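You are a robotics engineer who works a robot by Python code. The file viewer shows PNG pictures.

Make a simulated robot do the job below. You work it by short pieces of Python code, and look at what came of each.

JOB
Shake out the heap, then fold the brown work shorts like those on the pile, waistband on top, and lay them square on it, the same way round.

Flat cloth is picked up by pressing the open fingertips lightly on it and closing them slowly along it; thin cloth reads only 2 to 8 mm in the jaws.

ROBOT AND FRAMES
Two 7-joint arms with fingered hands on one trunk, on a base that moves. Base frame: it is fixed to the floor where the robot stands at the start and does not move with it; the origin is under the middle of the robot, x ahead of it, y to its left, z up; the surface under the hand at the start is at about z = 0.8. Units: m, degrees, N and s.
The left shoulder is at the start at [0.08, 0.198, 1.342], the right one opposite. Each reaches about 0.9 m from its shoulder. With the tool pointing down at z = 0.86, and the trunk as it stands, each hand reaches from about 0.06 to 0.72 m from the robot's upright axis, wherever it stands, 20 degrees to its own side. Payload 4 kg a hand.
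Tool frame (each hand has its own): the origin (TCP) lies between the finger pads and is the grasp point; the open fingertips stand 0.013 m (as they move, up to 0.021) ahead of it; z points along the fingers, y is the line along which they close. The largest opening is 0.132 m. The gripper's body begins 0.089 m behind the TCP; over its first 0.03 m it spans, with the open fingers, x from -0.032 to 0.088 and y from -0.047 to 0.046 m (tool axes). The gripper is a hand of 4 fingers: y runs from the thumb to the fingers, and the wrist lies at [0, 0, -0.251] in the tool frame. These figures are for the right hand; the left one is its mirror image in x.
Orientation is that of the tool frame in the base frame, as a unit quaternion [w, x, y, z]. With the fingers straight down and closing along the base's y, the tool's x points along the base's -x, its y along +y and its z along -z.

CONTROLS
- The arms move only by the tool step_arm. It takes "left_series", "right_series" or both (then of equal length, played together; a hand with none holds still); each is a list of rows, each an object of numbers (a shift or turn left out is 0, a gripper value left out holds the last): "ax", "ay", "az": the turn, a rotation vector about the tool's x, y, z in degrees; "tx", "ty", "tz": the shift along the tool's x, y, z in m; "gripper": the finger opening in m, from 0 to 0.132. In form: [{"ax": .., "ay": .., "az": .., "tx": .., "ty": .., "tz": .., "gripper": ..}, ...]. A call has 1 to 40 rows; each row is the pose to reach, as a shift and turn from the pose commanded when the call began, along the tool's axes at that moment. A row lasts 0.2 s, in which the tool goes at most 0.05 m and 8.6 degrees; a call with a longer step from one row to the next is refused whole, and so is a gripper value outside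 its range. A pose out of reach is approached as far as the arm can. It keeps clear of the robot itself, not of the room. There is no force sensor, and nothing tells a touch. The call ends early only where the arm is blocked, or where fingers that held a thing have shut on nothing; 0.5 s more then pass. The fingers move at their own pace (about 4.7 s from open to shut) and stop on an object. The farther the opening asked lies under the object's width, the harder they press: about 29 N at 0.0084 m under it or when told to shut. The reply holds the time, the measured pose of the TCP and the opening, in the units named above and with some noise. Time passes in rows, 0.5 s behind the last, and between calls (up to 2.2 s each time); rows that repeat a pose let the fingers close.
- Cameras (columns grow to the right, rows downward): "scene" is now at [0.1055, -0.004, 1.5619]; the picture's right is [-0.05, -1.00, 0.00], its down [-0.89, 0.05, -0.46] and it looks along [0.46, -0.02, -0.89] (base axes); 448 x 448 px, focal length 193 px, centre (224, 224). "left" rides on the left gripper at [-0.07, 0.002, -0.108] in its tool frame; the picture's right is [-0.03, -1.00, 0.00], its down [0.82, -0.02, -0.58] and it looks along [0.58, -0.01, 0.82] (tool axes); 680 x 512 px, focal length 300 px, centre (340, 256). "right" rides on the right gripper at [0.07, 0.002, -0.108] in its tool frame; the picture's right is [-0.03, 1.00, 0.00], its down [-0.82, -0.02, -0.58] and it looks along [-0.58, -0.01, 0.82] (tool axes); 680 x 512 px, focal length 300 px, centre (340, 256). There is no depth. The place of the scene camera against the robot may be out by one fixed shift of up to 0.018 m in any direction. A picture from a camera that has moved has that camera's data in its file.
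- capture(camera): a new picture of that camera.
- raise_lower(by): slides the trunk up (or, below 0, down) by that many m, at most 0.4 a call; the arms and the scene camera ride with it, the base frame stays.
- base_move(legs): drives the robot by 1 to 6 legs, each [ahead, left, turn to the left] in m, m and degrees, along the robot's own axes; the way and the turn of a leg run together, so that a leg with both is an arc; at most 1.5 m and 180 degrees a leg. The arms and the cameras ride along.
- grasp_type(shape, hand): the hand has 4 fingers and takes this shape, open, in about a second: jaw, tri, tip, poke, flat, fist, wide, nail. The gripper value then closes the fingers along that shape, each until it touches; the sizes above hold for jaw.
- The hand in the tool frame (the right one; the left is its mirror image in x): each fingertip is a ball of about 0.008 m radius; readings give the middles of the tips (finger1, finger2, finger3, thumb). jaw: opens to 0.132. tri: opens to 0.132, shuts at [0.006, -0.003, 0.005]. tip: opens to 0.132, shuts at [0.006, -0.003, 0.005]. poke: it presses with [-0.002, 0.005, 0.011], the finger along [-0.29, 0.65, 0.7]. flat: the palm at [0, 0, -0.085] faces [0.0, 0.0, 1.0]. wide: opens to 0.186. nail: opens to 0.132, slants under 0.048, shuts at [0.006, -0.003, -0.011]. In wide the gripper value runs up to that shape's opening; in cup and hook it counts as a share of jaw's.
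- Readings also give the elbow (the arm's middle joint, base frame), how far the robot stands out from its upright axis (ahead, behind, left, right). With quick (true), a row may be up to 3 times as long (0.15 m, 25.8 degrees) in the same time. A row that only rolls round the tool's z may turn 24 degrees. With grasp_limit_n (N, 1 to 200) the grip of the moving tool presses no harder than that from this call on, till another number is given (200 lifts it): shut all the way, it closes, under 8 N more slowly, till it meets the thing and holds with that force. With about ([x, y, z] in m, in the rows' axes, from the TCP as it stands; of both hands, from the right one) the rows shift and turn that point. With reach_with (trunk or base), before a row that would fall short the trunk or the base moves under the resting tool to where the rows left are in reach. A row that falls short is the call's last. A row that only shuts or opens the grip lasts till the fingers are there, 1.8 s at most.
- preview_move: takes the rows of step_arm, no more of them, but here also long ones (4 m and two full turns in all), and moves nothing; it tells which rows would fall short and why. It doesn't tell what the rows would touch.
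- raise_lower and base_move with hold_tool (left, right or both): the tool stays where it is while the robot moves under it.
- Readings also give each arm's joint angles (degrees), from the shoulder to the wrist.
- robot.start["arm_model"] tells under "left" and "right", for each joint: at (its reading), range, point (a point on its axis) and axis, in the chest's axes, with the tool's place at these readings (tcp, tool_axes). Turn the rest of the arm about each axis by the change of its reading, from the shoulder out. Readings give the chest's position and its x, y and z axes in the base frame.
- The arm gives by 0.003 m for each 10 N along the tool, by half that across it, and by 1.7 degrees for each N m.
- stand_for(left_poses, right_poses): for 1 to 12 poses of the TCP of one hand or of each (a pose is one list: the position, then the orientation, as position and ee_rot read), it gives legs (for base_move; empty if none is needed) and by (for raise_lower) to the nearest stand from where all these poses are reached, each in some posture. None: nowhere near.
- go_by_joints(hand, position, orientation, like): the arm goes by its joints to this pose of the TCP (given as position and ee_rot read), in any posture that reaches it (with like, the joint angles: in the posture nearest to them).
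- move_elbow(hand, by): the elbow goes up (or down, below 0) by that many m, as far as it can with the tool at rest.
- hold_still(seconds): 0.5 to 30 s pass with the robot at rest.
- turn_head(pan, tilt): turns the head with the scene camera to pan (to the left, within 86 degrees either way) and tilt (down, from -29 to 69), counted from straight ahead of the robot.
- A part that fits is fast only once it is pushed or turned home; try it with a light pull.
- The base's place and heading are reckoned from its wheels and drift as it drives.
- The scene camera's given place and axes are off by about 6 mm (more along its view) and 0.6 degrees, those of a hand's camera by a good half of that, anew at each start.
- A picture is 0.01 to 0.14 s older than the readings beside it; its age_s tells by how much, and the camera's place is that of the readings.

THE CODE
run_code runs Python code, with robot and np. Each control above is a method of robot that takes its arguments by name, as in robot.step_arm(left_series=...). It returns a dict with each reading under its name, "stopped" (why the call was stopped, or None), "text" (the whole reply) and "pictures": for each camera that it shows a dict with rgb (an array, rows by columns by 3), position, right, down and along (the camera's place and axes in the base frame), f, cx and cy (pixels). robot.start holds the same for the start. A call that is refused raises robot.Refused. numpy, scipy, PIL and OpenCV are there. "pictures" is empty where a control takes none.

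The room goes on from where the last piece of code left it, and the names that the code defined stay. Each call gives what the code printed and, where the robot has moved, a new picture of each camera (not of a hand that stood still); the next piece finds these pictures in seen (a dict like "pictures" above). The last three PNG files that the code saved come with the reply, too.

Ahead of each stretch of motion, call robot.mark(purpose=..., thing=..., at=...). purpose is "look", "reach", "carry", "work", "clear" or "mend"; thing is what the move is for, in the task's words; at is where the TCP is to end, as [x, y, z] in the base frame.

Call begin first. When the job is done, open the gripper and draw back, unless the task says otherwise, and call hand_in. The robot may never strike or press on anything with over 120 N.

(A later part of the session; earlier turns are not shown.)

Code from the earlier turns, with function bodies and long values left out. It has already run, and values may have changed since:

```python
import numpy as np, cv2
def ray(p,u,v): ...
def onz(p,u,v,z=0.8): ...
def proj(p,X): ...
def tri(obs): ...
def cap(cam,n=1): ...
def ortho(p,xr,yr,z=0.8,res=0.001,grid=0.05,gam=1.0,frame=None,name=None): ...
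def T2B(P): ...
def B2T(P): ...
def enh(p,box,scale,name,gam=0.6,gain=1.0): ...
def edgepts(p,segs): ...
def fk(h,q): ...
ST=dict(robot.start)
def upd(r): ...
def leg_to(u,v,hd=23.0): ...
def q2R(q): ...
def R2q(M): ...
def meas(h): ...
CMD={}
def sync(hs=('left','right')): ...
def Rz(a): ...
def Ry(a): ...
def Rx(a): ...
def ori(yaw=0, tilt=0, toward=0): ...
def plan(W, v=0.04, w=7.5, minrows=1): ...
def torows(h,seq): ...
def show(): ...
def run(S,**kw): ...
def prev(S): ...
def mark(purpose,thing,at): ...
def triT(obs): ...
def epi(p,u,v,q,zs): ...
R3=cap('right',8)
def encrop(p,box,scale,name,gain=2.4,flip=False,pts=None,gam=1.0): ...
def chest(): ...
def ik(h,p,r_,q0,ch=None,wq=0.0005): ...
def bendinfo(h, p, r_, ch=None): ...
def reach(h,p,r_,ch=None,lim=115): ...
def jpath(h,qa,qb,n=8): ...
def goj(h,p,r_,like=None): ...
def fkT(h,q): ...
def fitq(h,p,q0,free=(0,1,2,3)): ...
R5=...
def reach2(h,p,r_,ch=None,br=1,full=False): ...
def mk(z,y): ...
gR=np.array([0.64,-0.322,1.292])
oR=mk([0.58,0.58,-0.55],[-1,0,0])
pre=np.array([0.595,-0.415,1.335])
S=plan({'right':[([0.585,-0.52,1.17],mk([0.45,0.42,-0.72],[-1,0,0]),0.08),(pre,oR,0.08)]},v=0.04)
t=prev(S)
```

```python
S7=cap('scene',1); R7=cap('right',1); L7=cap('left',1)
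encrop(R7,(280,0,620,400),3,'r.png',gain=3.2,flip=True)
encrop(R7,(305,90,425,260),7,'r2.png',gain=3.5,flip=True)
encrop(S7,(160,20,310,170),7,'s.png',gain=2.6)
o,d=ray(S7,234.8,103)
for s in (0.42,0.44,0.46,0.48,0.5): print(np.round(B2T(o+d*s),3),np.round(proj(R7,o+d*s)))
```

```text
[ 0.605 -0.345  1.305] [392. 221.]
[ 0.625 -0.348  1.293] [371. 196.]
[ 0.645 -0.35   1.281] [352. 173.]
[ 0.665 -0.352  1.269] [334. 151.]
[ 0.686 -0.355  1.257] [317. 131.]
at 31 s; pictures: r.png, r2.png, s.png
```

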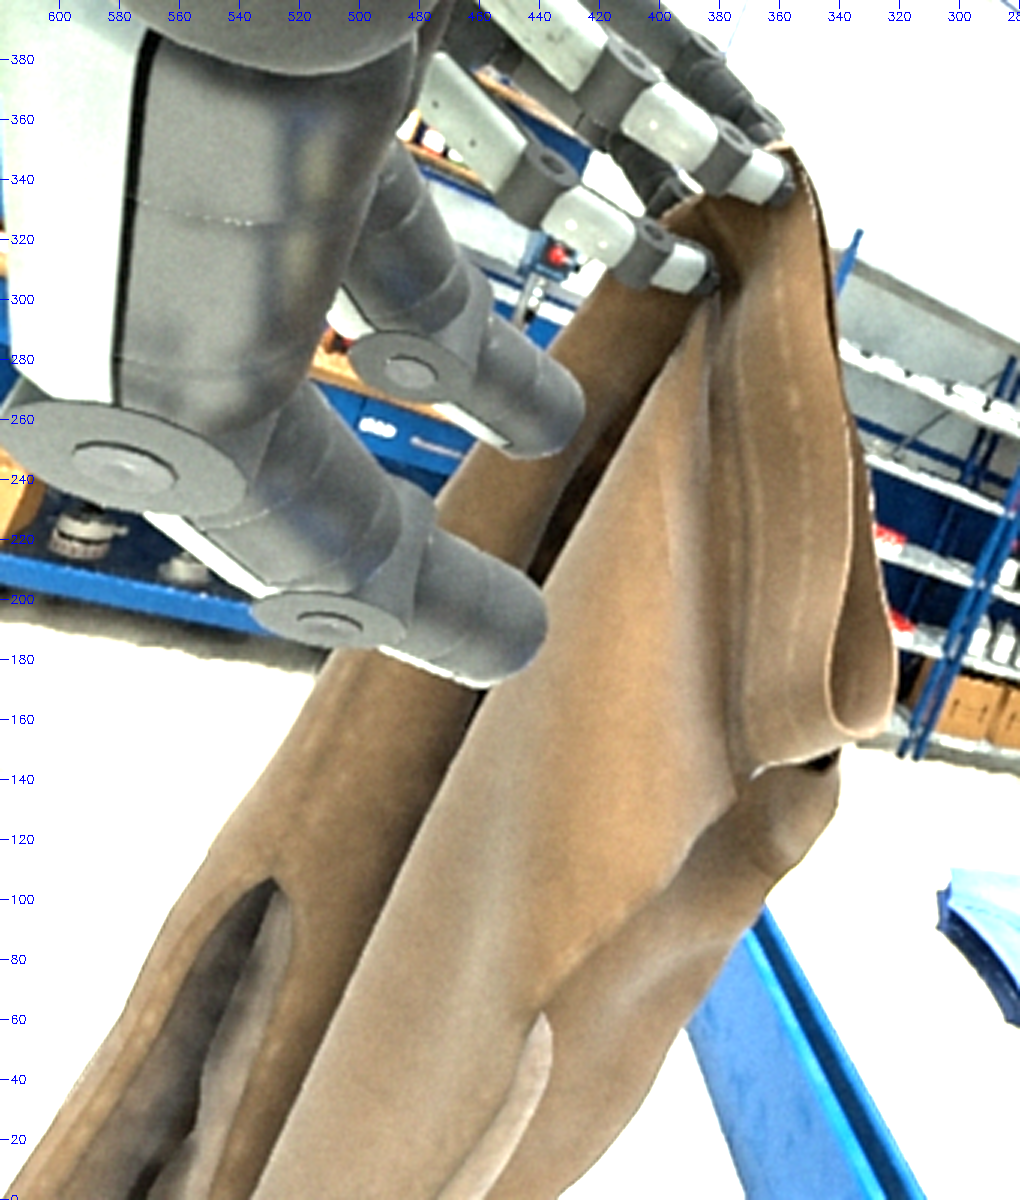

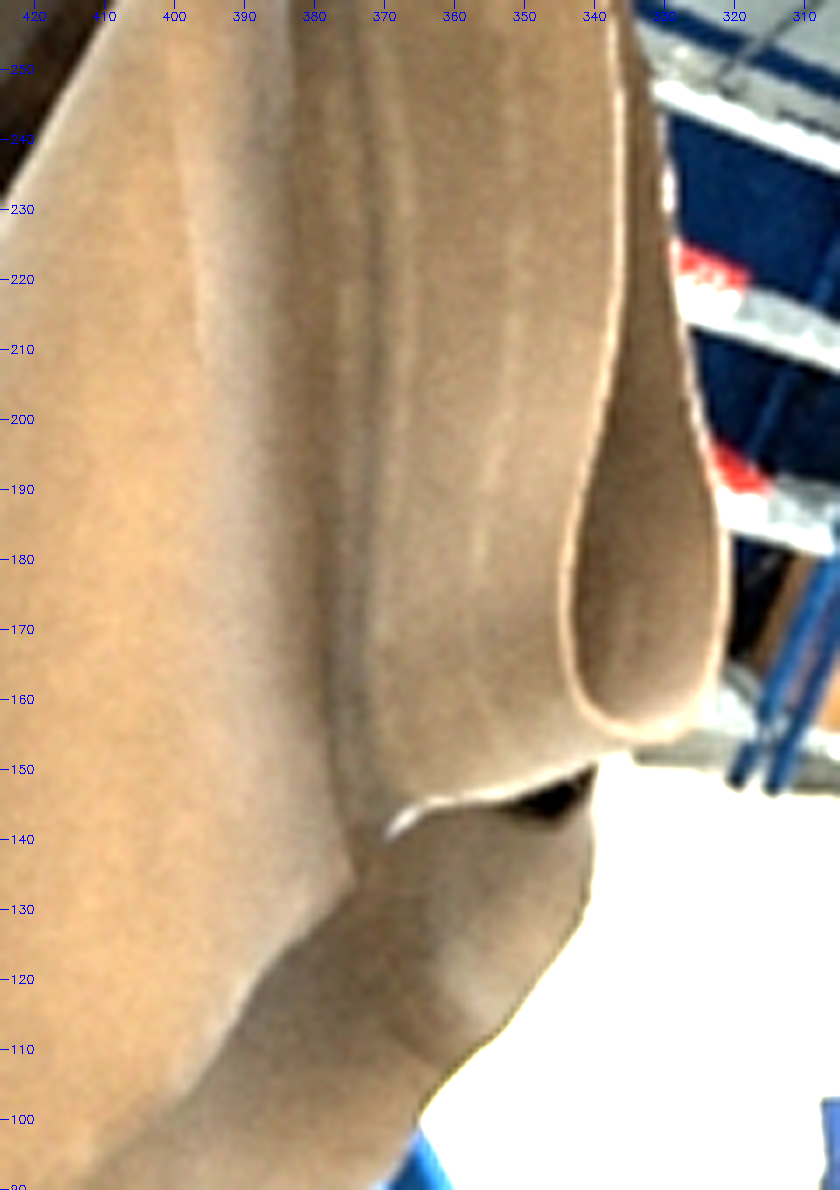

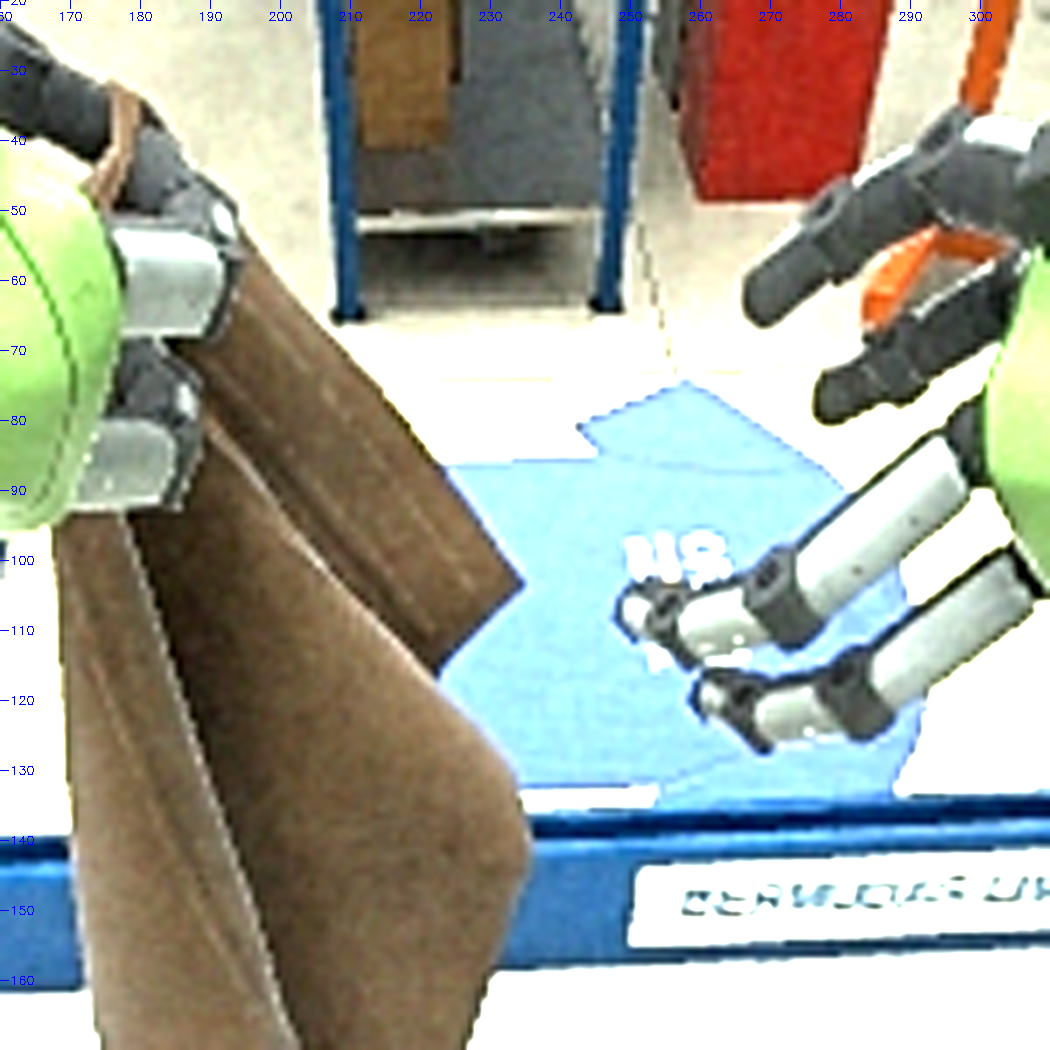

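```python
def match_line(p,uv,q,poly,rng=(0.08,0.4)):
    o,d=ray(p,*uv); ss=np.linspace(*rng,1500); X=o+ss[:,None]*d; w=proj(q,X); poly=np.array(poly,float)
    pts=np.concatenate([np.linspace(poly[i],poly[i+1],100) for i in range(len(poly)-1)])
    dd=np.linalg.norm(w[:,None]-pts[None],axis=2).min(1); i=np.argmin(dd); return np.round(B2T(X[i]),4),round(dd[i],1)
top=[(194,52),(214,75),(235,103.3)]
for uv in [(332,154),(343,175),(321,175),(337,215),(326,215),(335,260),(341,310)]: print(uv,match_line(R7,uv,S7,top))
seam=[(187,68),(204,93),(222,116)]
for uv in [(372,145),(375,170),(372,220),(375,260)]: print('seam',uv,match_line(R7,uv,S7,seam))
print(triT([(R7,332,154),(S7,235,103.3)]))
print('left tips',[np.round(meas('left')[0]+meas('left')[1]@np.array(t),3) for t in ST['left_fingertips']])
```

```text
(332, 154) (array([ 0.6677, -0.3503,  1.2702]), np.float64(0.0))
(343, 175) (array([ 0.6544, -0.3456,  1.2822]), np.float64(0.0))
(321, 175) (array([ 0.6811, -0.3358,  1.283 ]), np.float64(0.1))
(337, 215) (array([ 0.66  , -0.3236,  1.3077]), np.float64(0.0))
(326, 215) (array([ 0.6744, -0.3172,  1.3094]), np.float64(0.1))
(335, 260) (array([ 0.6619, -0.2953,  1.3414]), np.float64(0.0))
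(341, 310) (array([ 0.65  , -0.2692,  1.3823]), np.float64(3.0))
seam (372, 145) (array([ 0.6584, -0.3185,  1.2427]), np.float64(0.0))
seam (375, 170) (array([ 0.6519, -0.3093,  1.2592]), np.float64(0.1))
seam (372, 220) (array([ 0.6486, -0.2849,  1.2954]), np.float64(0.0))
seam (375, 260) (array([ 0.6378, -0.2689,  1.327 ]), np.float64(0.1))
(array([ 0.6648, -0.3528,  1.27  ]), [[1.6, -1.4], [0.0, -0.7]])
left tips [array([ 0.615, -0.239,  1.37 ]), array([ 0.622, -0.253,  1.402]), array([ 0.63 , -0.24 ,  1.408]), array([ 0.623, -0.226,  1.376])]
at 31 s; pictures: none, as the robot has not moved
```

```python
def mkx(z,x):
    z=np.array(z,float); z/=np.linalg.norm(z); x=np.array(x,float); x=x-z*(x@z); x/=np.linalg.norm(x); return np.stack([x,np.cross(z,x),z],1)
oR=mkx([0.47,0.62,-0.6],[0.05,-0.6,-0.8]); tipc=np.array([0.666,-0.318,1.280]); gR=tipc-0.005*oR[:,2]
dn=np.array([-0.05,0.77,-0.62]); pre=gR-0.05*dn
print(reach2('right',pre,oR,full=True),reach2('right',gR,oR,full=True))
S=plan({'right':[(pre,oR,0.055),(gR,oR,0.055)]},v=[0.03,0.02]); t=prev(S); print(len(S['right']),t)
if t.startswith('every'):
    mark('reach','right corner of the waistband',gR)
    r=run(S); show()
```

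```text
{'m': np.float64(5.2), 'q': [4.0, 34.0, 41.0, 87.0, 159.0, 159.0], 'elbz': np.float64(1.19), 'd': np.float64(0.414)} {'m': np.float64(7.3), 'q': [-2.0, 36.0, 27.0, 100.0, 157.0, 156.0], 'elbz': np.float64(1.16), 'd': np.float64(0.402)}
6 every row is in reach
right fingertips at the last pose, as now bent (base frame): [[0.694, -0.044, 1.253], [0.685, -0.021, 1.279], [0.776, -0.019, 1.31], [0.785, -0.043, 1.284]]
left [ 0.6176 -0.2378  1.3905] err [-0.0024  0.0022  0.0005] z [ 0.9  -0.3  -0.31] y [-0.41 -0.8  -0.43] w 0.0 q [-16.3, 11.5, 63.0, 105.4, 129.1, 137.6, 10.9] elb [ 0.35 -0.15  1.16]
right [ 0.6619 -0.319   1.2839] err [-0.0017  0.0022  0.0008] z [ 0.48  0.63 -0.61] y [-0.88  0.35 -0.32] w 0.056 q [-2.3, 19.5, 57.0, 79.2, 164.3, 143.4, -10.7] elb [ 0.38 -0.48  1.18]
t 32.3 chest [ 0.077 -0.29   1.338] stopped None
at 32 s; pictures: scene, right
```

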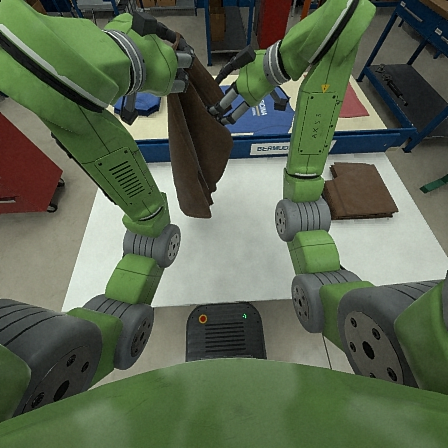

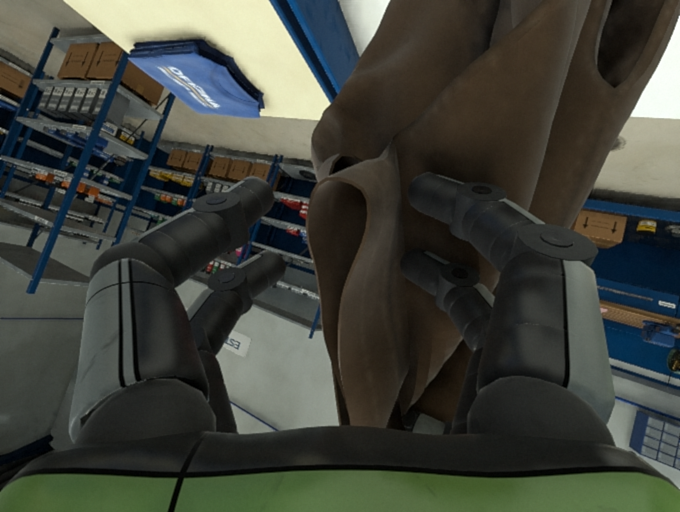

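```python
r=run({'right':[(gR,oR,0.0)]*2}); show(); print(ST['right_fingertips'])
```

```text
left [ 0.618  -0.2378  1.3903] err [-0.002   0.0022  0.0003] z [ 0.9  -0.3  -0.31] y [-0.41 -0.8  -0.43] w 0.0 q [-16.3, 11.6, 62.9, 105.4, 129.1, 137.5, 10.9] elb [ 0.35 -0.15  1.16]
right [ 0.6621 -0.3192  1.284 ] err [-0.0015  0.002   0.0009] z [ 0.48  0.63 -0.61] y [-0.88  0.35 -0.32] w 0.0 q [-2.3, 19.6, 57.0, 79.2, 164.3, 143.4, -10.7] elb [ 0.38 -0.48  1.18]
t 38.5 chest [ 0.077 -0.29   1.338] stopped None
[[0.018, 0.0099, 0.0061], [-0.0184, 0.0085, 0.0068], [-0.0187, -0.0083, 0.0063], [0.0183, -0.0063, 0.006]]
at 39 s; pictures: scene, right
```

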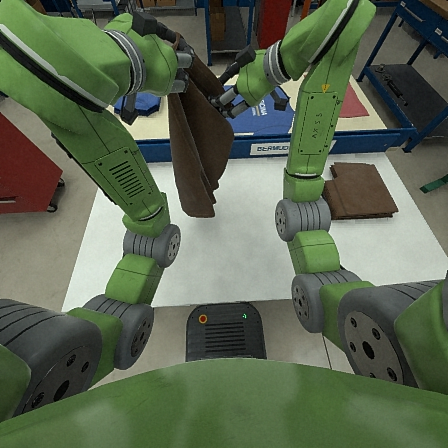

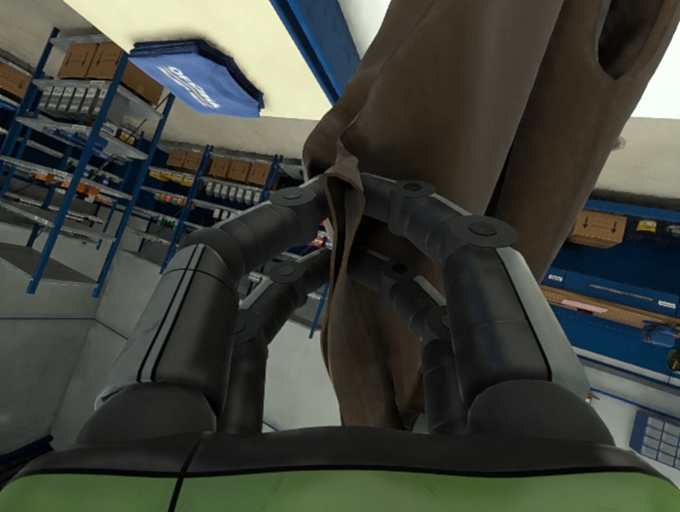

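```python
pL,oL=CMD['left']
oR2=mkx([0.78,0.1,-0.6],[0,-1,0]); pR2=np.array([0.62,-0.40,1.37])
oL2=mkx([0.7,-0.25,-0.65],[-0.3,-1,0.3]); pL2=np.array([0.50,-0.08,1.17])
print(reach2('right',pR2,oR2,full=True),reach2('left',pL2,oL2,full=True))
S=plan({'left':[(pL-oL[:,2]*0.05+[0,0.03,0],oL,0.07),([0.54,-0.11,1.30],mkx([0.8,-0.25,-0.5],[0,-0.7,0.7]),0.07),(pL2,oL2,0.07)],
        'right':[(gR+[0,-0.012,0.005],oR,None),([0.64,-0.375,1.34],mkx([0.66,0.35,-0.62],[0,-0.9,-0.4]),None),(pR2,oR2,None)]},v=0.035)
t=prev(S); print(len(S['left']),t)
if t.startswith('every'):
    mark('clear','middle of the waistband',pL2)
    r=run({'left':[(pL,oL,0.07)]}); print(ST['left_width'])
    mark('reach','left corner of the waistband',pL2)
    r=run(S); show()
```

```text
{'m': np.float64(4.5), 'q': [-14.0, 8.0, 90.0, 72.0, 105.0, 159.0], 'elbz': np.float64(1.23), 'd': np.float64(0.331)} {'m': np.float64(11.6), 'q': [26.0, -30.0, 60.0, 127.0, 152.0, 152.0], 'elbz': np.float64(1.07), 'd': np.float64(0.181)}
11 every row is in reach
left fingertips at the last pose, as now bent (base frame): [[0.482, 0.136, 1.155], [0.493, 0.104, 1.166], [0.504, 0.108, 1.177], [0.493, 0.141, 1.167]]
right fingertips at the last pose, as now bent (base frame): [[0.731, -0.141, 1.358], [0.716, -0.109, 1.362], [0.725, -0.105, 1.375], [0.74, -0.137, 1.371]]
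0.0709
left [ 0.4984 -0.0784  1.1706] err [-0.0016  0.0016  0.0006] z [ 0.71 -0.25 -0.66] y [-0.68 -0.02 -0.73] w 0.0703 q [26.3, -35.4, 66.3, 124.1, 156.6, 146.4, -63.5] elb [ 0.17 -0.08  1.08]
right [ 0.618  -0.3979  1.3711] err [-0.002   0.0021  0.0011] z [ 0.79  0.1  -0.6 ] y [-0.61 -0.   -0.79] w 0.0 q [-14.4, 6.3, 92.3, 70.3, 106.1, 157.0, -62.2] elb [ 0.33 -0.45  1.23]
t 45.8 chest [ 0.076 -0.29   1.338] stopped None
at 46 s; pictures: scene, right, left
```

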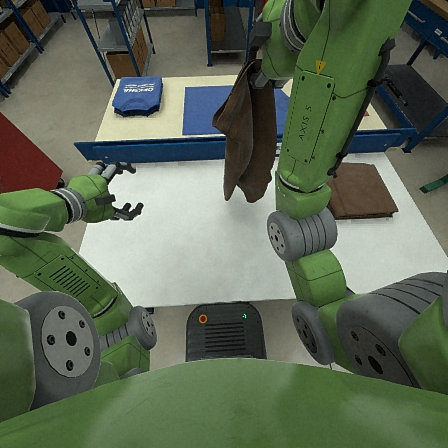

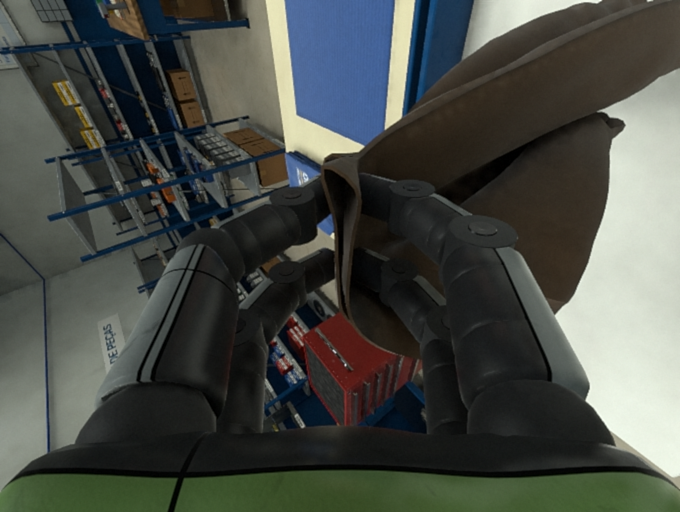

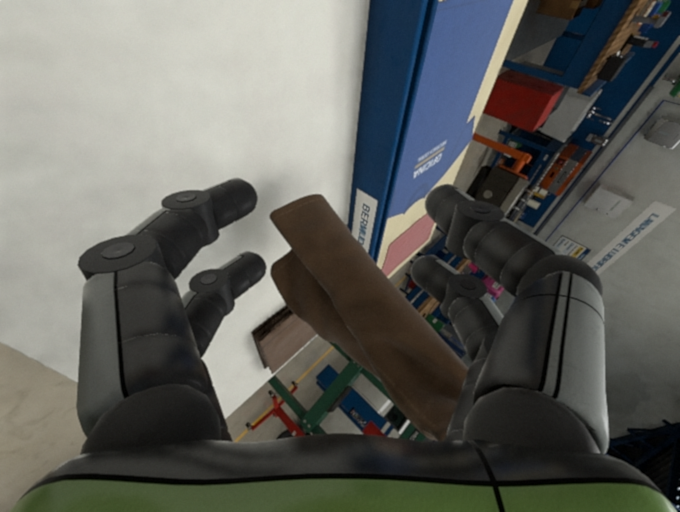

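```python
S8=cap('scene',1); R8=cap('right',1); L8=cap('left',1)
encrop(S8,(195,40,295,215),7,'s.png',gain=3.0)
encrop(L8,(250,180,490,450),4.5,'l.png',gain=3.0)
encrop(R8,(300,0,680,380),3,'r.png',gain=3.0)
```

```text
at 49 s; pictures: s.png, l.png, r.png
```

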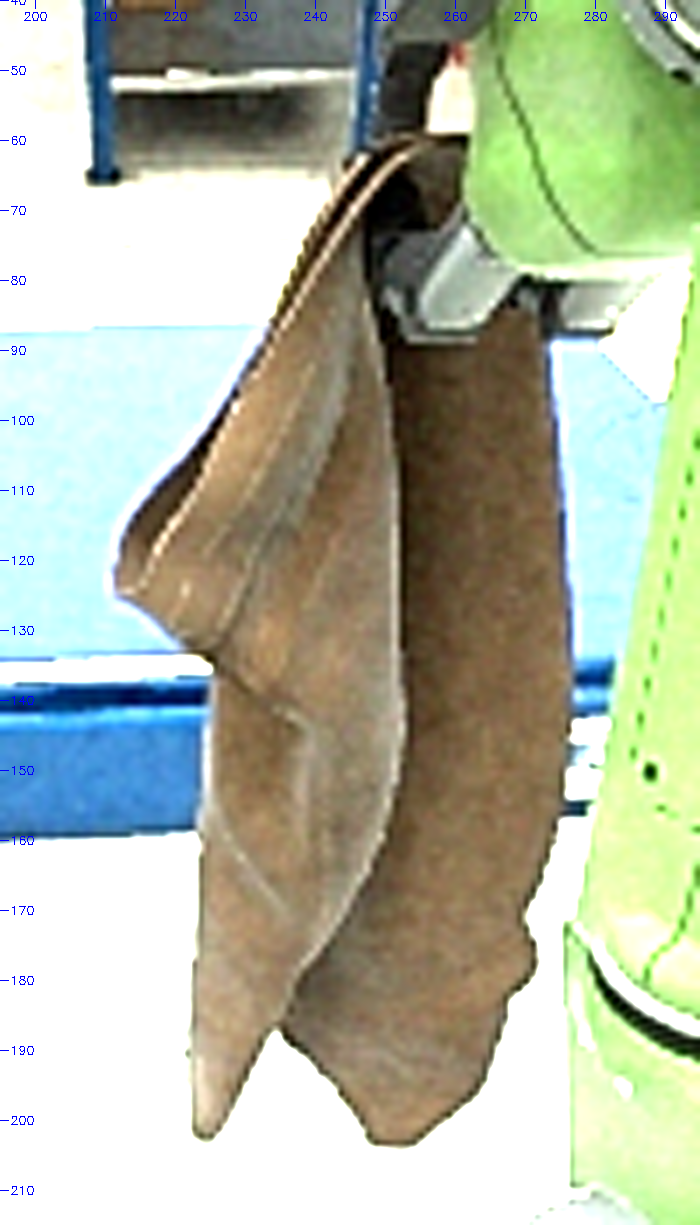

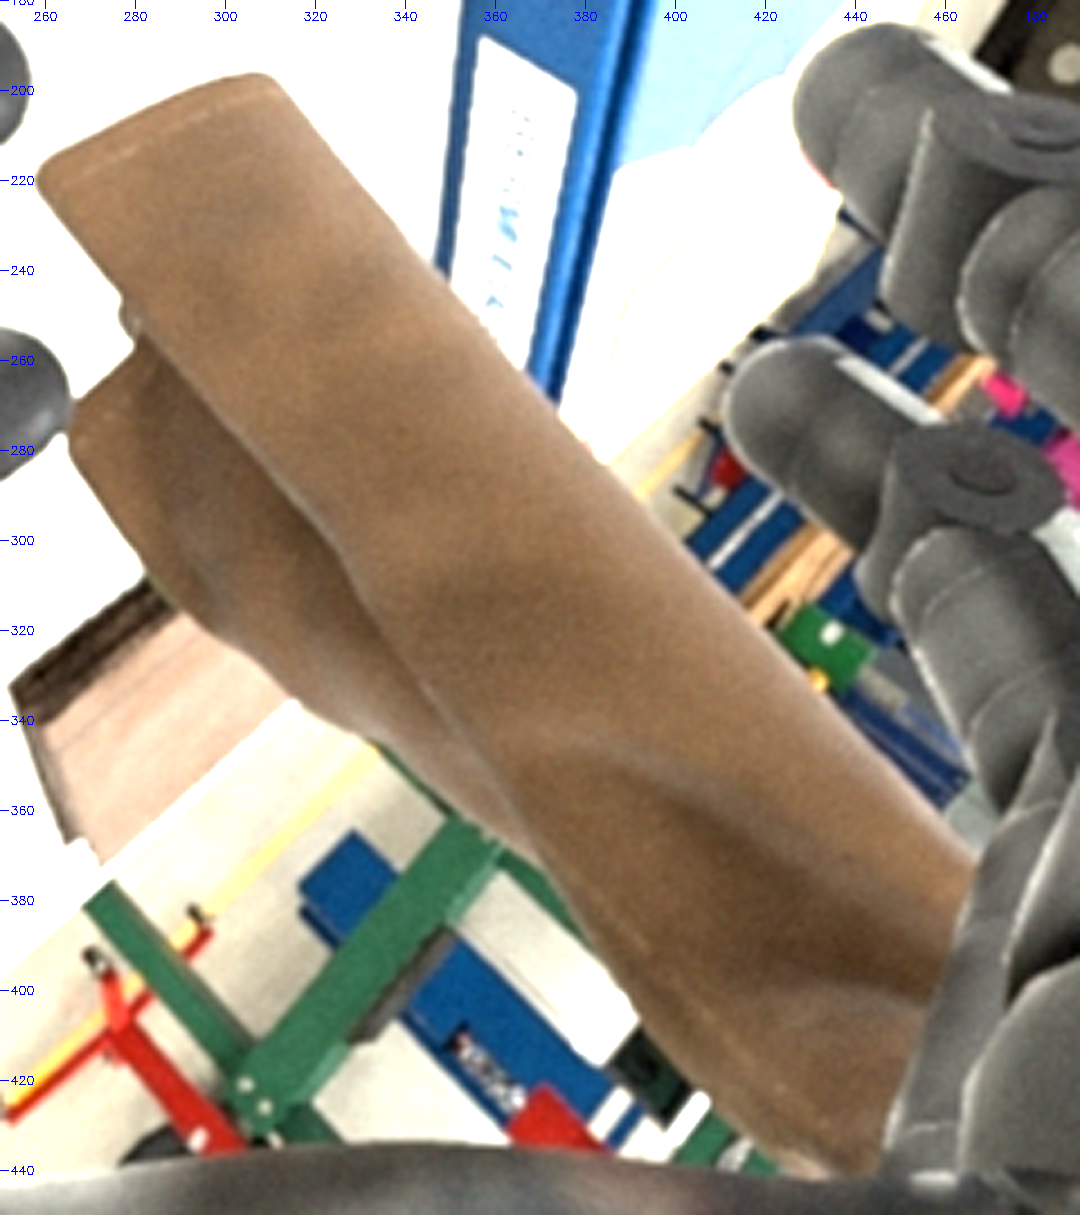

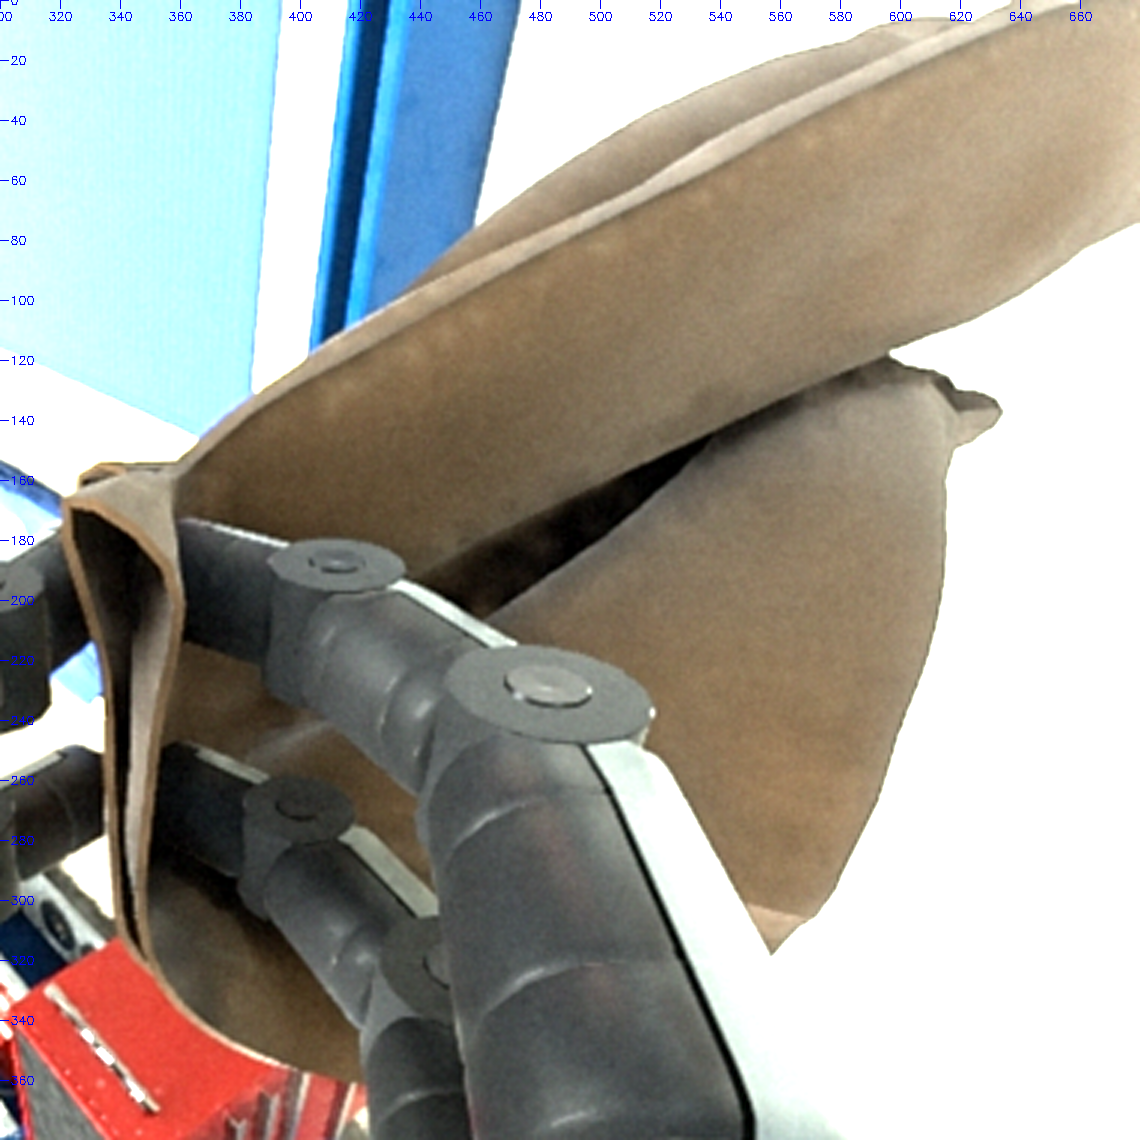

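```python
o,d=ray(S8,212,123.5)
for s in np.arange(0.36,0.56,0.02):
    X=o+d*s; print(np.round(B2T(X),3),'L',np.round(proj(L8,X)),'R',np.round(proj(R8,X)),'dist',round(np.linalg.norm(B2T(X)-meas('right')[0]),3))
print('hem near',triT([(S8,224.5,202.5),(L8,259,219)]))
print('hem 2',triT([(S8,252,203),(L8,265,275)]))
print('crease',triT([(S8,238,144),(L8,415,397)]))
print(np.round(B2T(L8['position']),3),np.round(B2T(R8['position']),3))
encrop(R5,(270,330,350,435),10,'r.png',flip=True,gain=3)
encrop(R3,(300,245,450,320),9,'r2.png',flip=True,gain=4)
```

```text
[ 0.512 -0.293  1.323] L [482. 519.] R [543. 468.] dist 0.157
[ 0.531 -0.293  1.31 ] L [478. 483.] R [521. 421.] dist 0.15
[ 0.549 -0.293  1.297] L [474. 451.] R [503. 383.] dist 0.146
[ 0.568 -0.292  1.284] L [471. 423.] R [488. 351.] dist 0.145
[ 0.586 -0.292  1.271] L [468. 397.] R [476. 324.] dist 0.149
[ 0.604 -0.292  1.258] L [465. 374.] R [465. 301.] dist 0.155
[ 0.623 -0.292  1.245] L [462. 353.] R [455. 281.] dist 0.164
[ 0.641 -0.292  1.232] L [460. 333.] R [447. 263.] dist 0.176
[ 0.66  -0.292  1.219] L [458. 315.] R [440. 248.] dist 0.19
[ 0.678 -0.292  1.206] L [456. 299.] R [433. 234.] dist 0.205
[ 0.697 -0.292  1.193] L [454. 284.] R [428. 222.] dist 0.222
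hem near (array([ 0.6117, -0.3233,  0.9007]), [[-0.1, 0.9], [2.2, -0.0]])
hem 2 (array([ 0.5866, -0.4288,  0.9243]), [[-0.1, 1.0], [2.3, -0.1]])
crease (array([ 0.569 , -0.3514,  1.232 ]), [[-0.5, -2.0], [-4.1, 0.2]])
[0.432 0.015 1.228] [ 0.537 -0.479  1.431]
at 49 s; pictures: r.png, r2.png
```

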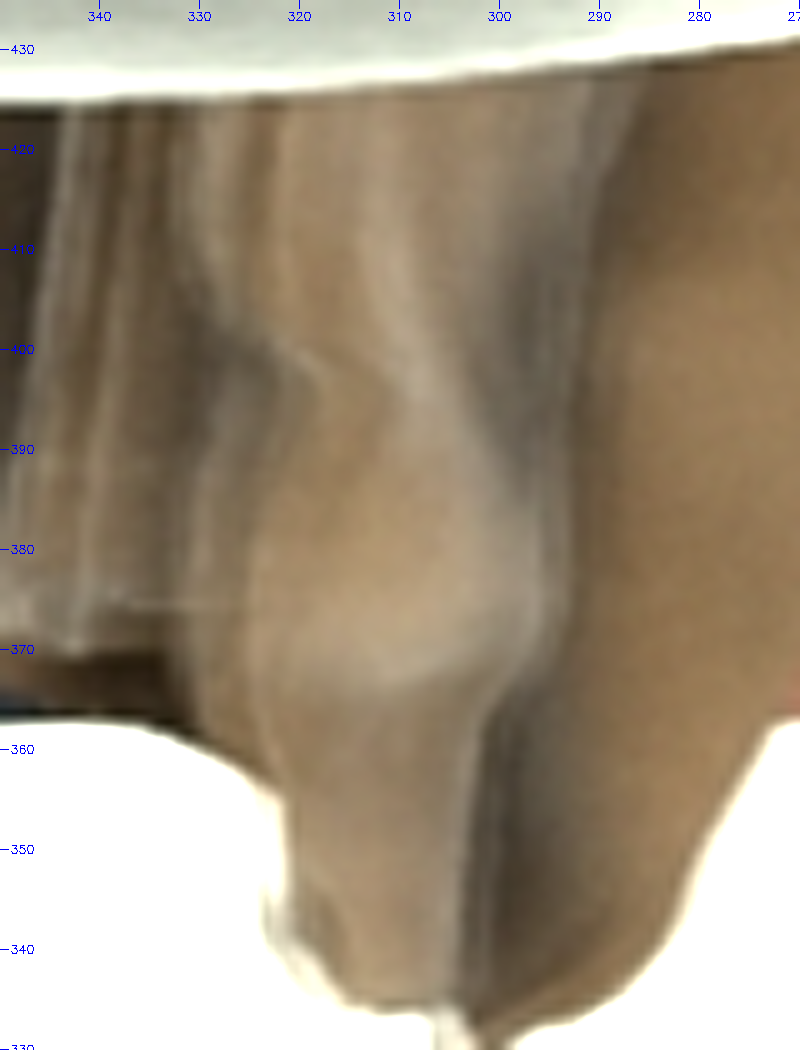

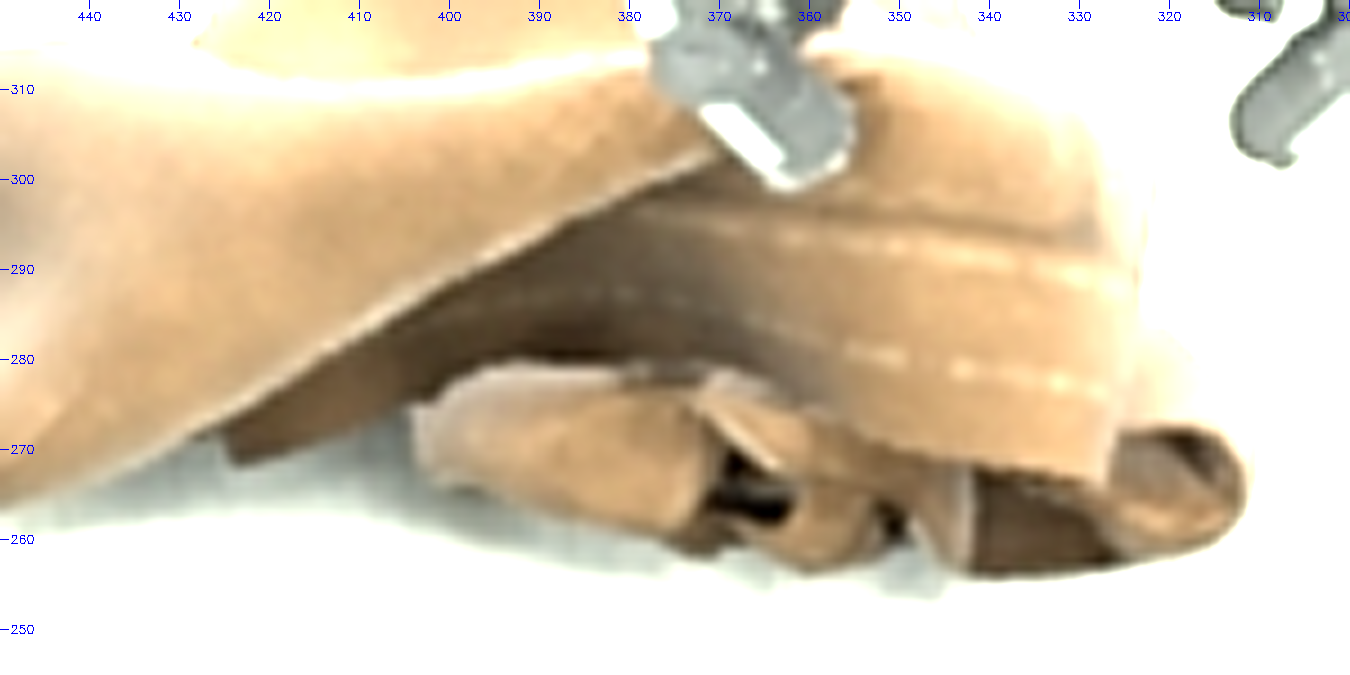

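```python
oL3=mkx([0.55,-0.56,-0.6],[0,-0.7,0.7]); pL3=np.array([0.52,-0.185,1.33])
print(reach2('left',pL3,oL3,full=True))
for zd in ([0.6,-0.45,-0.62],[0.7,-0.45,-0.55],[0.55,-0.45,-0.7]):
    print(zd,reach2('left',pL3,mkx(zd,[0,-0.7,0.7]),full=True),reach2('left',[0.59,-0.31,1.28],mkx(zd,[0,-0.7,0.7]),full=True))
oL3=mkx([0.64,-0.46,-0.6],[0,-0.75,0.65])
S=plan({'left':[(pL3,oL3,0.07)]},v=0.035); t=prev(S); print(len(S['left']),t)
if t.startswith('every'):
    mark('reach','free end of the waistband',[0.59,-0.31,1.28])
    r=run(S); show()
    S9=cap('scene',1); R9=cap('right',1); L9=cap('left',1)
    encrop(L9,(180,0,560,430),3,'l.png',gain=3.0,flip=True)
    encrop(S9,(195,40,295,215),7,'s.png',gain=3.0)
```

```text
{'m': np.float64(-6.2), 'q': [13.0, -17.0, 101.0, 82.0, 151.0, 170.0], 'elbz': np.float64(1.2), 'd': np.float64(0.271)}
[0.6, -0.45, -0.62] {'m': np.float64(-11.5), 'q': [7.0, -23.0, 107.0, 83.0, 134.0, 173.0], 'elbz': np.float64(1.2), 'd': np.float64(0.259)} {'m': np.float64(17.6), 'q': [-19.0, -2.0, 77.0, 86.0, 136.0, 146.0], 'elbz': np.float64(1.16), 'd': np.float64(0.313)}
[0.7, -0.45, -0.55] {'m': np.float64(0.7), 'q': [7.0, -19.0, 94.0, 98.0, 143.0, 163.0], 'elbz': np.float64(1.17), 'd': np.float64(0.229)} {'m': np.float64(25.6), 'q': [-21.0, -3.0, 69.0, 98.0, 137.0, 138.0], 'elbz': np.float64(1.13), 'd': np.float64(0.289)}
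[0.55, -0.45, -0.7] {'m': np.float64(-19.6), 'q': [6.0, -22.0, 115.0, 71.0, 126.0, 180.0], 'elbz': np.float64(1.22), 'd': np.float64(0.282)} {'m': np.float64(11.5), 'q': [-19.0, -0.0, 83.0, 76.0, 132.0, 152.0], 'elbz': np.float64(1.18), 'd': np.float64(0.334)}
6 left hand would fall short: row 5, 6 (row 5: joint 3, 6 at its end (1 is at the shoulder); short by 0.012 m and 2.0 degrees; the last pose is in reach with the trunk moved by 0.05 m; with reach_with the robot looks for a place from which the rows are in reach)
left fingertips at the last pose, as now bent (base frame): [[0.523, 0.016, 1.295], [0.535, -0.01, 1.317], [0.581, 0.05, 1.36], [0.569, 0.075, 1.337]]
at 51 s; pictures: scene
```

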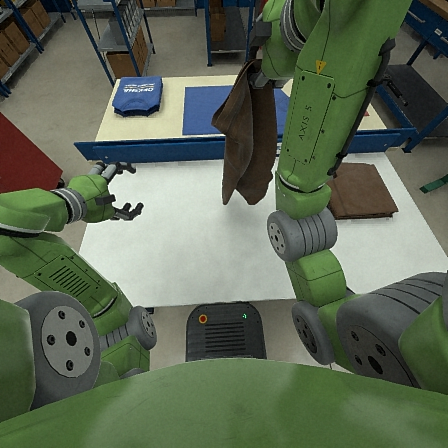

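```python
oL3=mkx([0.6,-0.55,-0.52],[0,-0.72,0.68]); pL3=np.array([0.545,-0.195,1.315])
print(reach2('left',pL3,oL3,full=True))
S=plan({'left':[(pL3,oL3,0.07)]},v=0.035); t=prev(S); print(len(S['left']),t)
if t.startswith('every'):
    mark('reach','free end of the waistband',[0.59,-0.31,1.28])
    r=run(S); show()
    S9=cap('scene',1); R9=cap('right',1); L9=cap('left',1)
    encrop(L9,(180,0,560,430),3,'l.png',gain=3.0,flip=True)
    encrop(S9,(195,40,295,215),7,'s.png',gain=3.0)
```

```text
{'m': np.float64(4.7), 'q': [11.0, -6.0, 79.0, 99.0, 159.0, 159.0], 'elbz': np.float64(1.15), 'd': np.float64(0.261)}
6 every row is in reach
left fingertips at the last pose, as now bent (base frame): [[0.551, 0.014, 1.281], [0.559, -0.01, 1.306], [0.608, 0.051, 1.345], [0.599, 0.075, 1.32]]
left [ 0.5432 -0.1937  1.3157] err [-0.0018  0.0013  0.0007] z [ 0.62 -0.57 -0.54] y [-0.78 -0.43 -0.45] w 0.0703 q [10.9, -4.2, 76.9, 100.3, 153.8, 165.4, -24.5] elb [ 0.31 -0.06  1.16]
right [ 0.6187 -0.3981  1.3709] err [-0.0013  0.0019  0.0009] z [ 0.79  0.1  -0.6 ] y [-0.61 -0.   -0.79] w 0.0 q [-14.4, 6.1, 92.5, 70.3, 106.0, 157.0, -62.3] elb [ 0.32 -0.45  1.23]
t 54.9 chest [ 0.077 -0.29   1.338] stopped None
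at 56 s; pictures: scene, left, l.png, s.png
```

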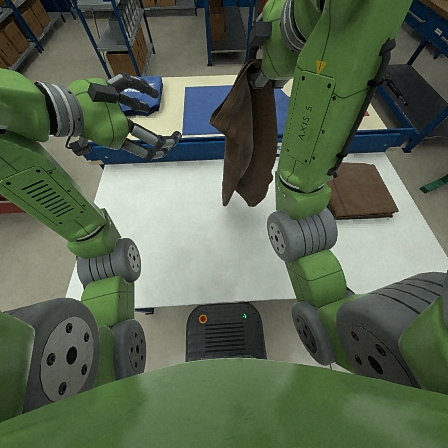

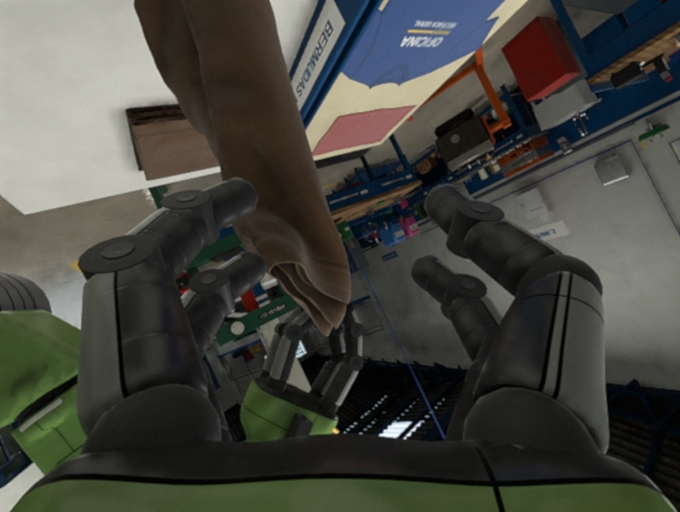

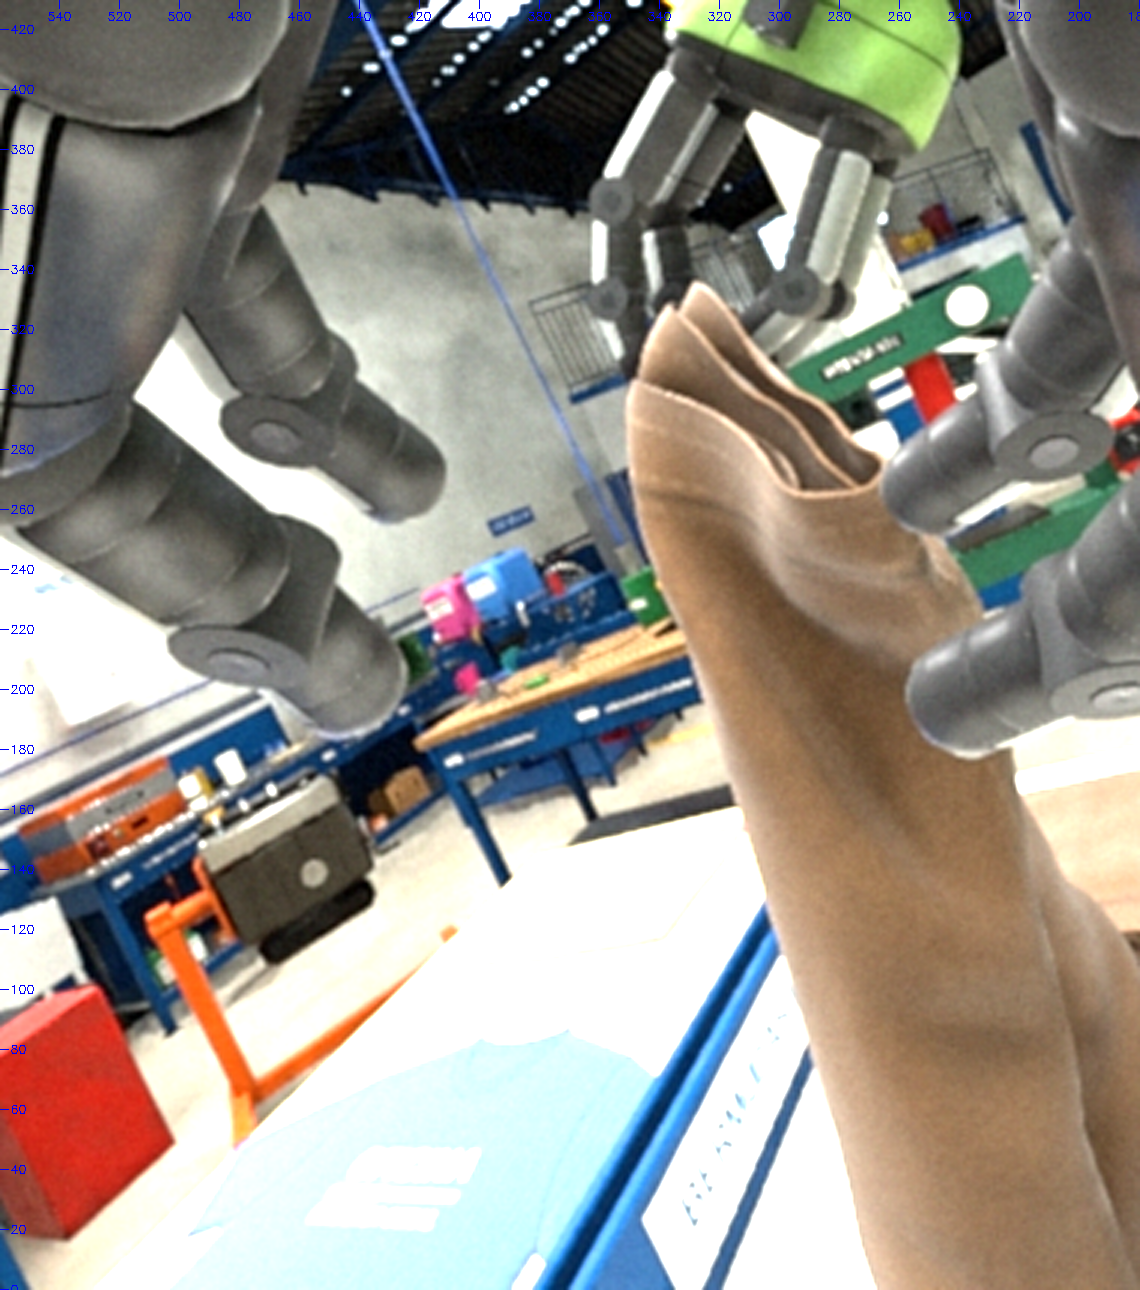

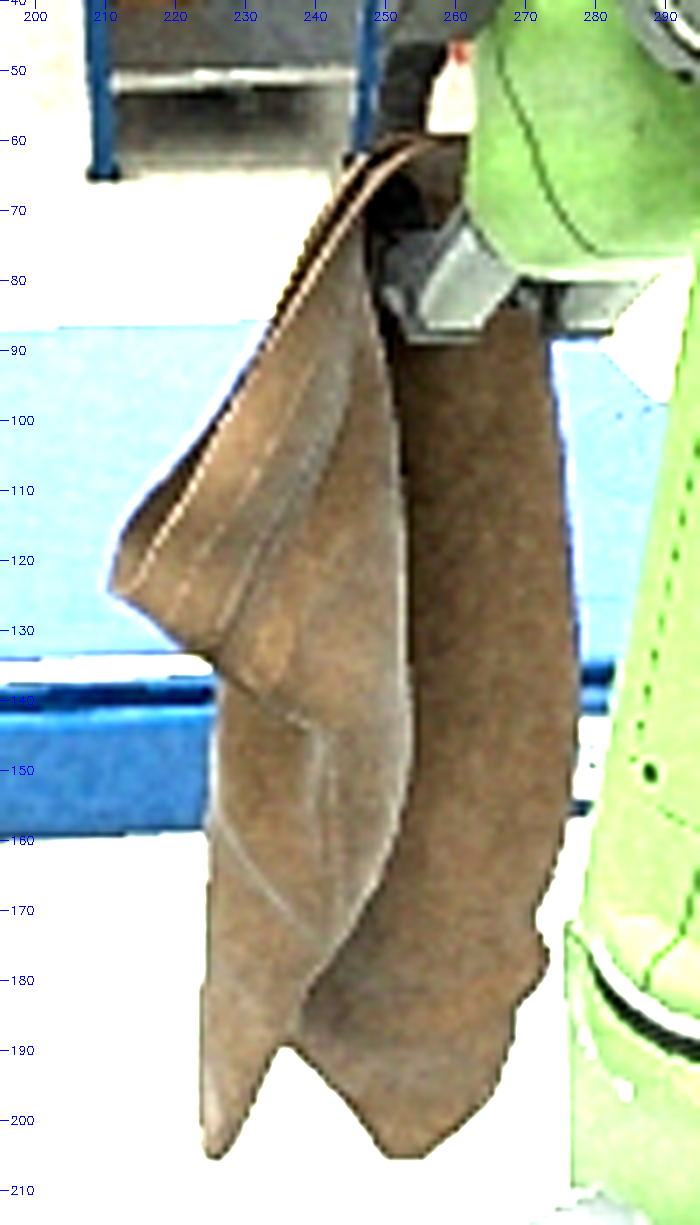

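```python
L9b=cap('left',1)
encrop(L9b,(235,215,375,345),9,'l.png',gain=3.0,flip=True)
R9b=cap('right',3)
encrop(R9b,(300,130,440,380),5,'r.png',gain=3.5)
encrop(R7,(305,130,405,370),5.5,'r2.png',gain=3.5,flip=True)
```

```text
at 58 s; pictures: l.png, r.png, r2.png
```

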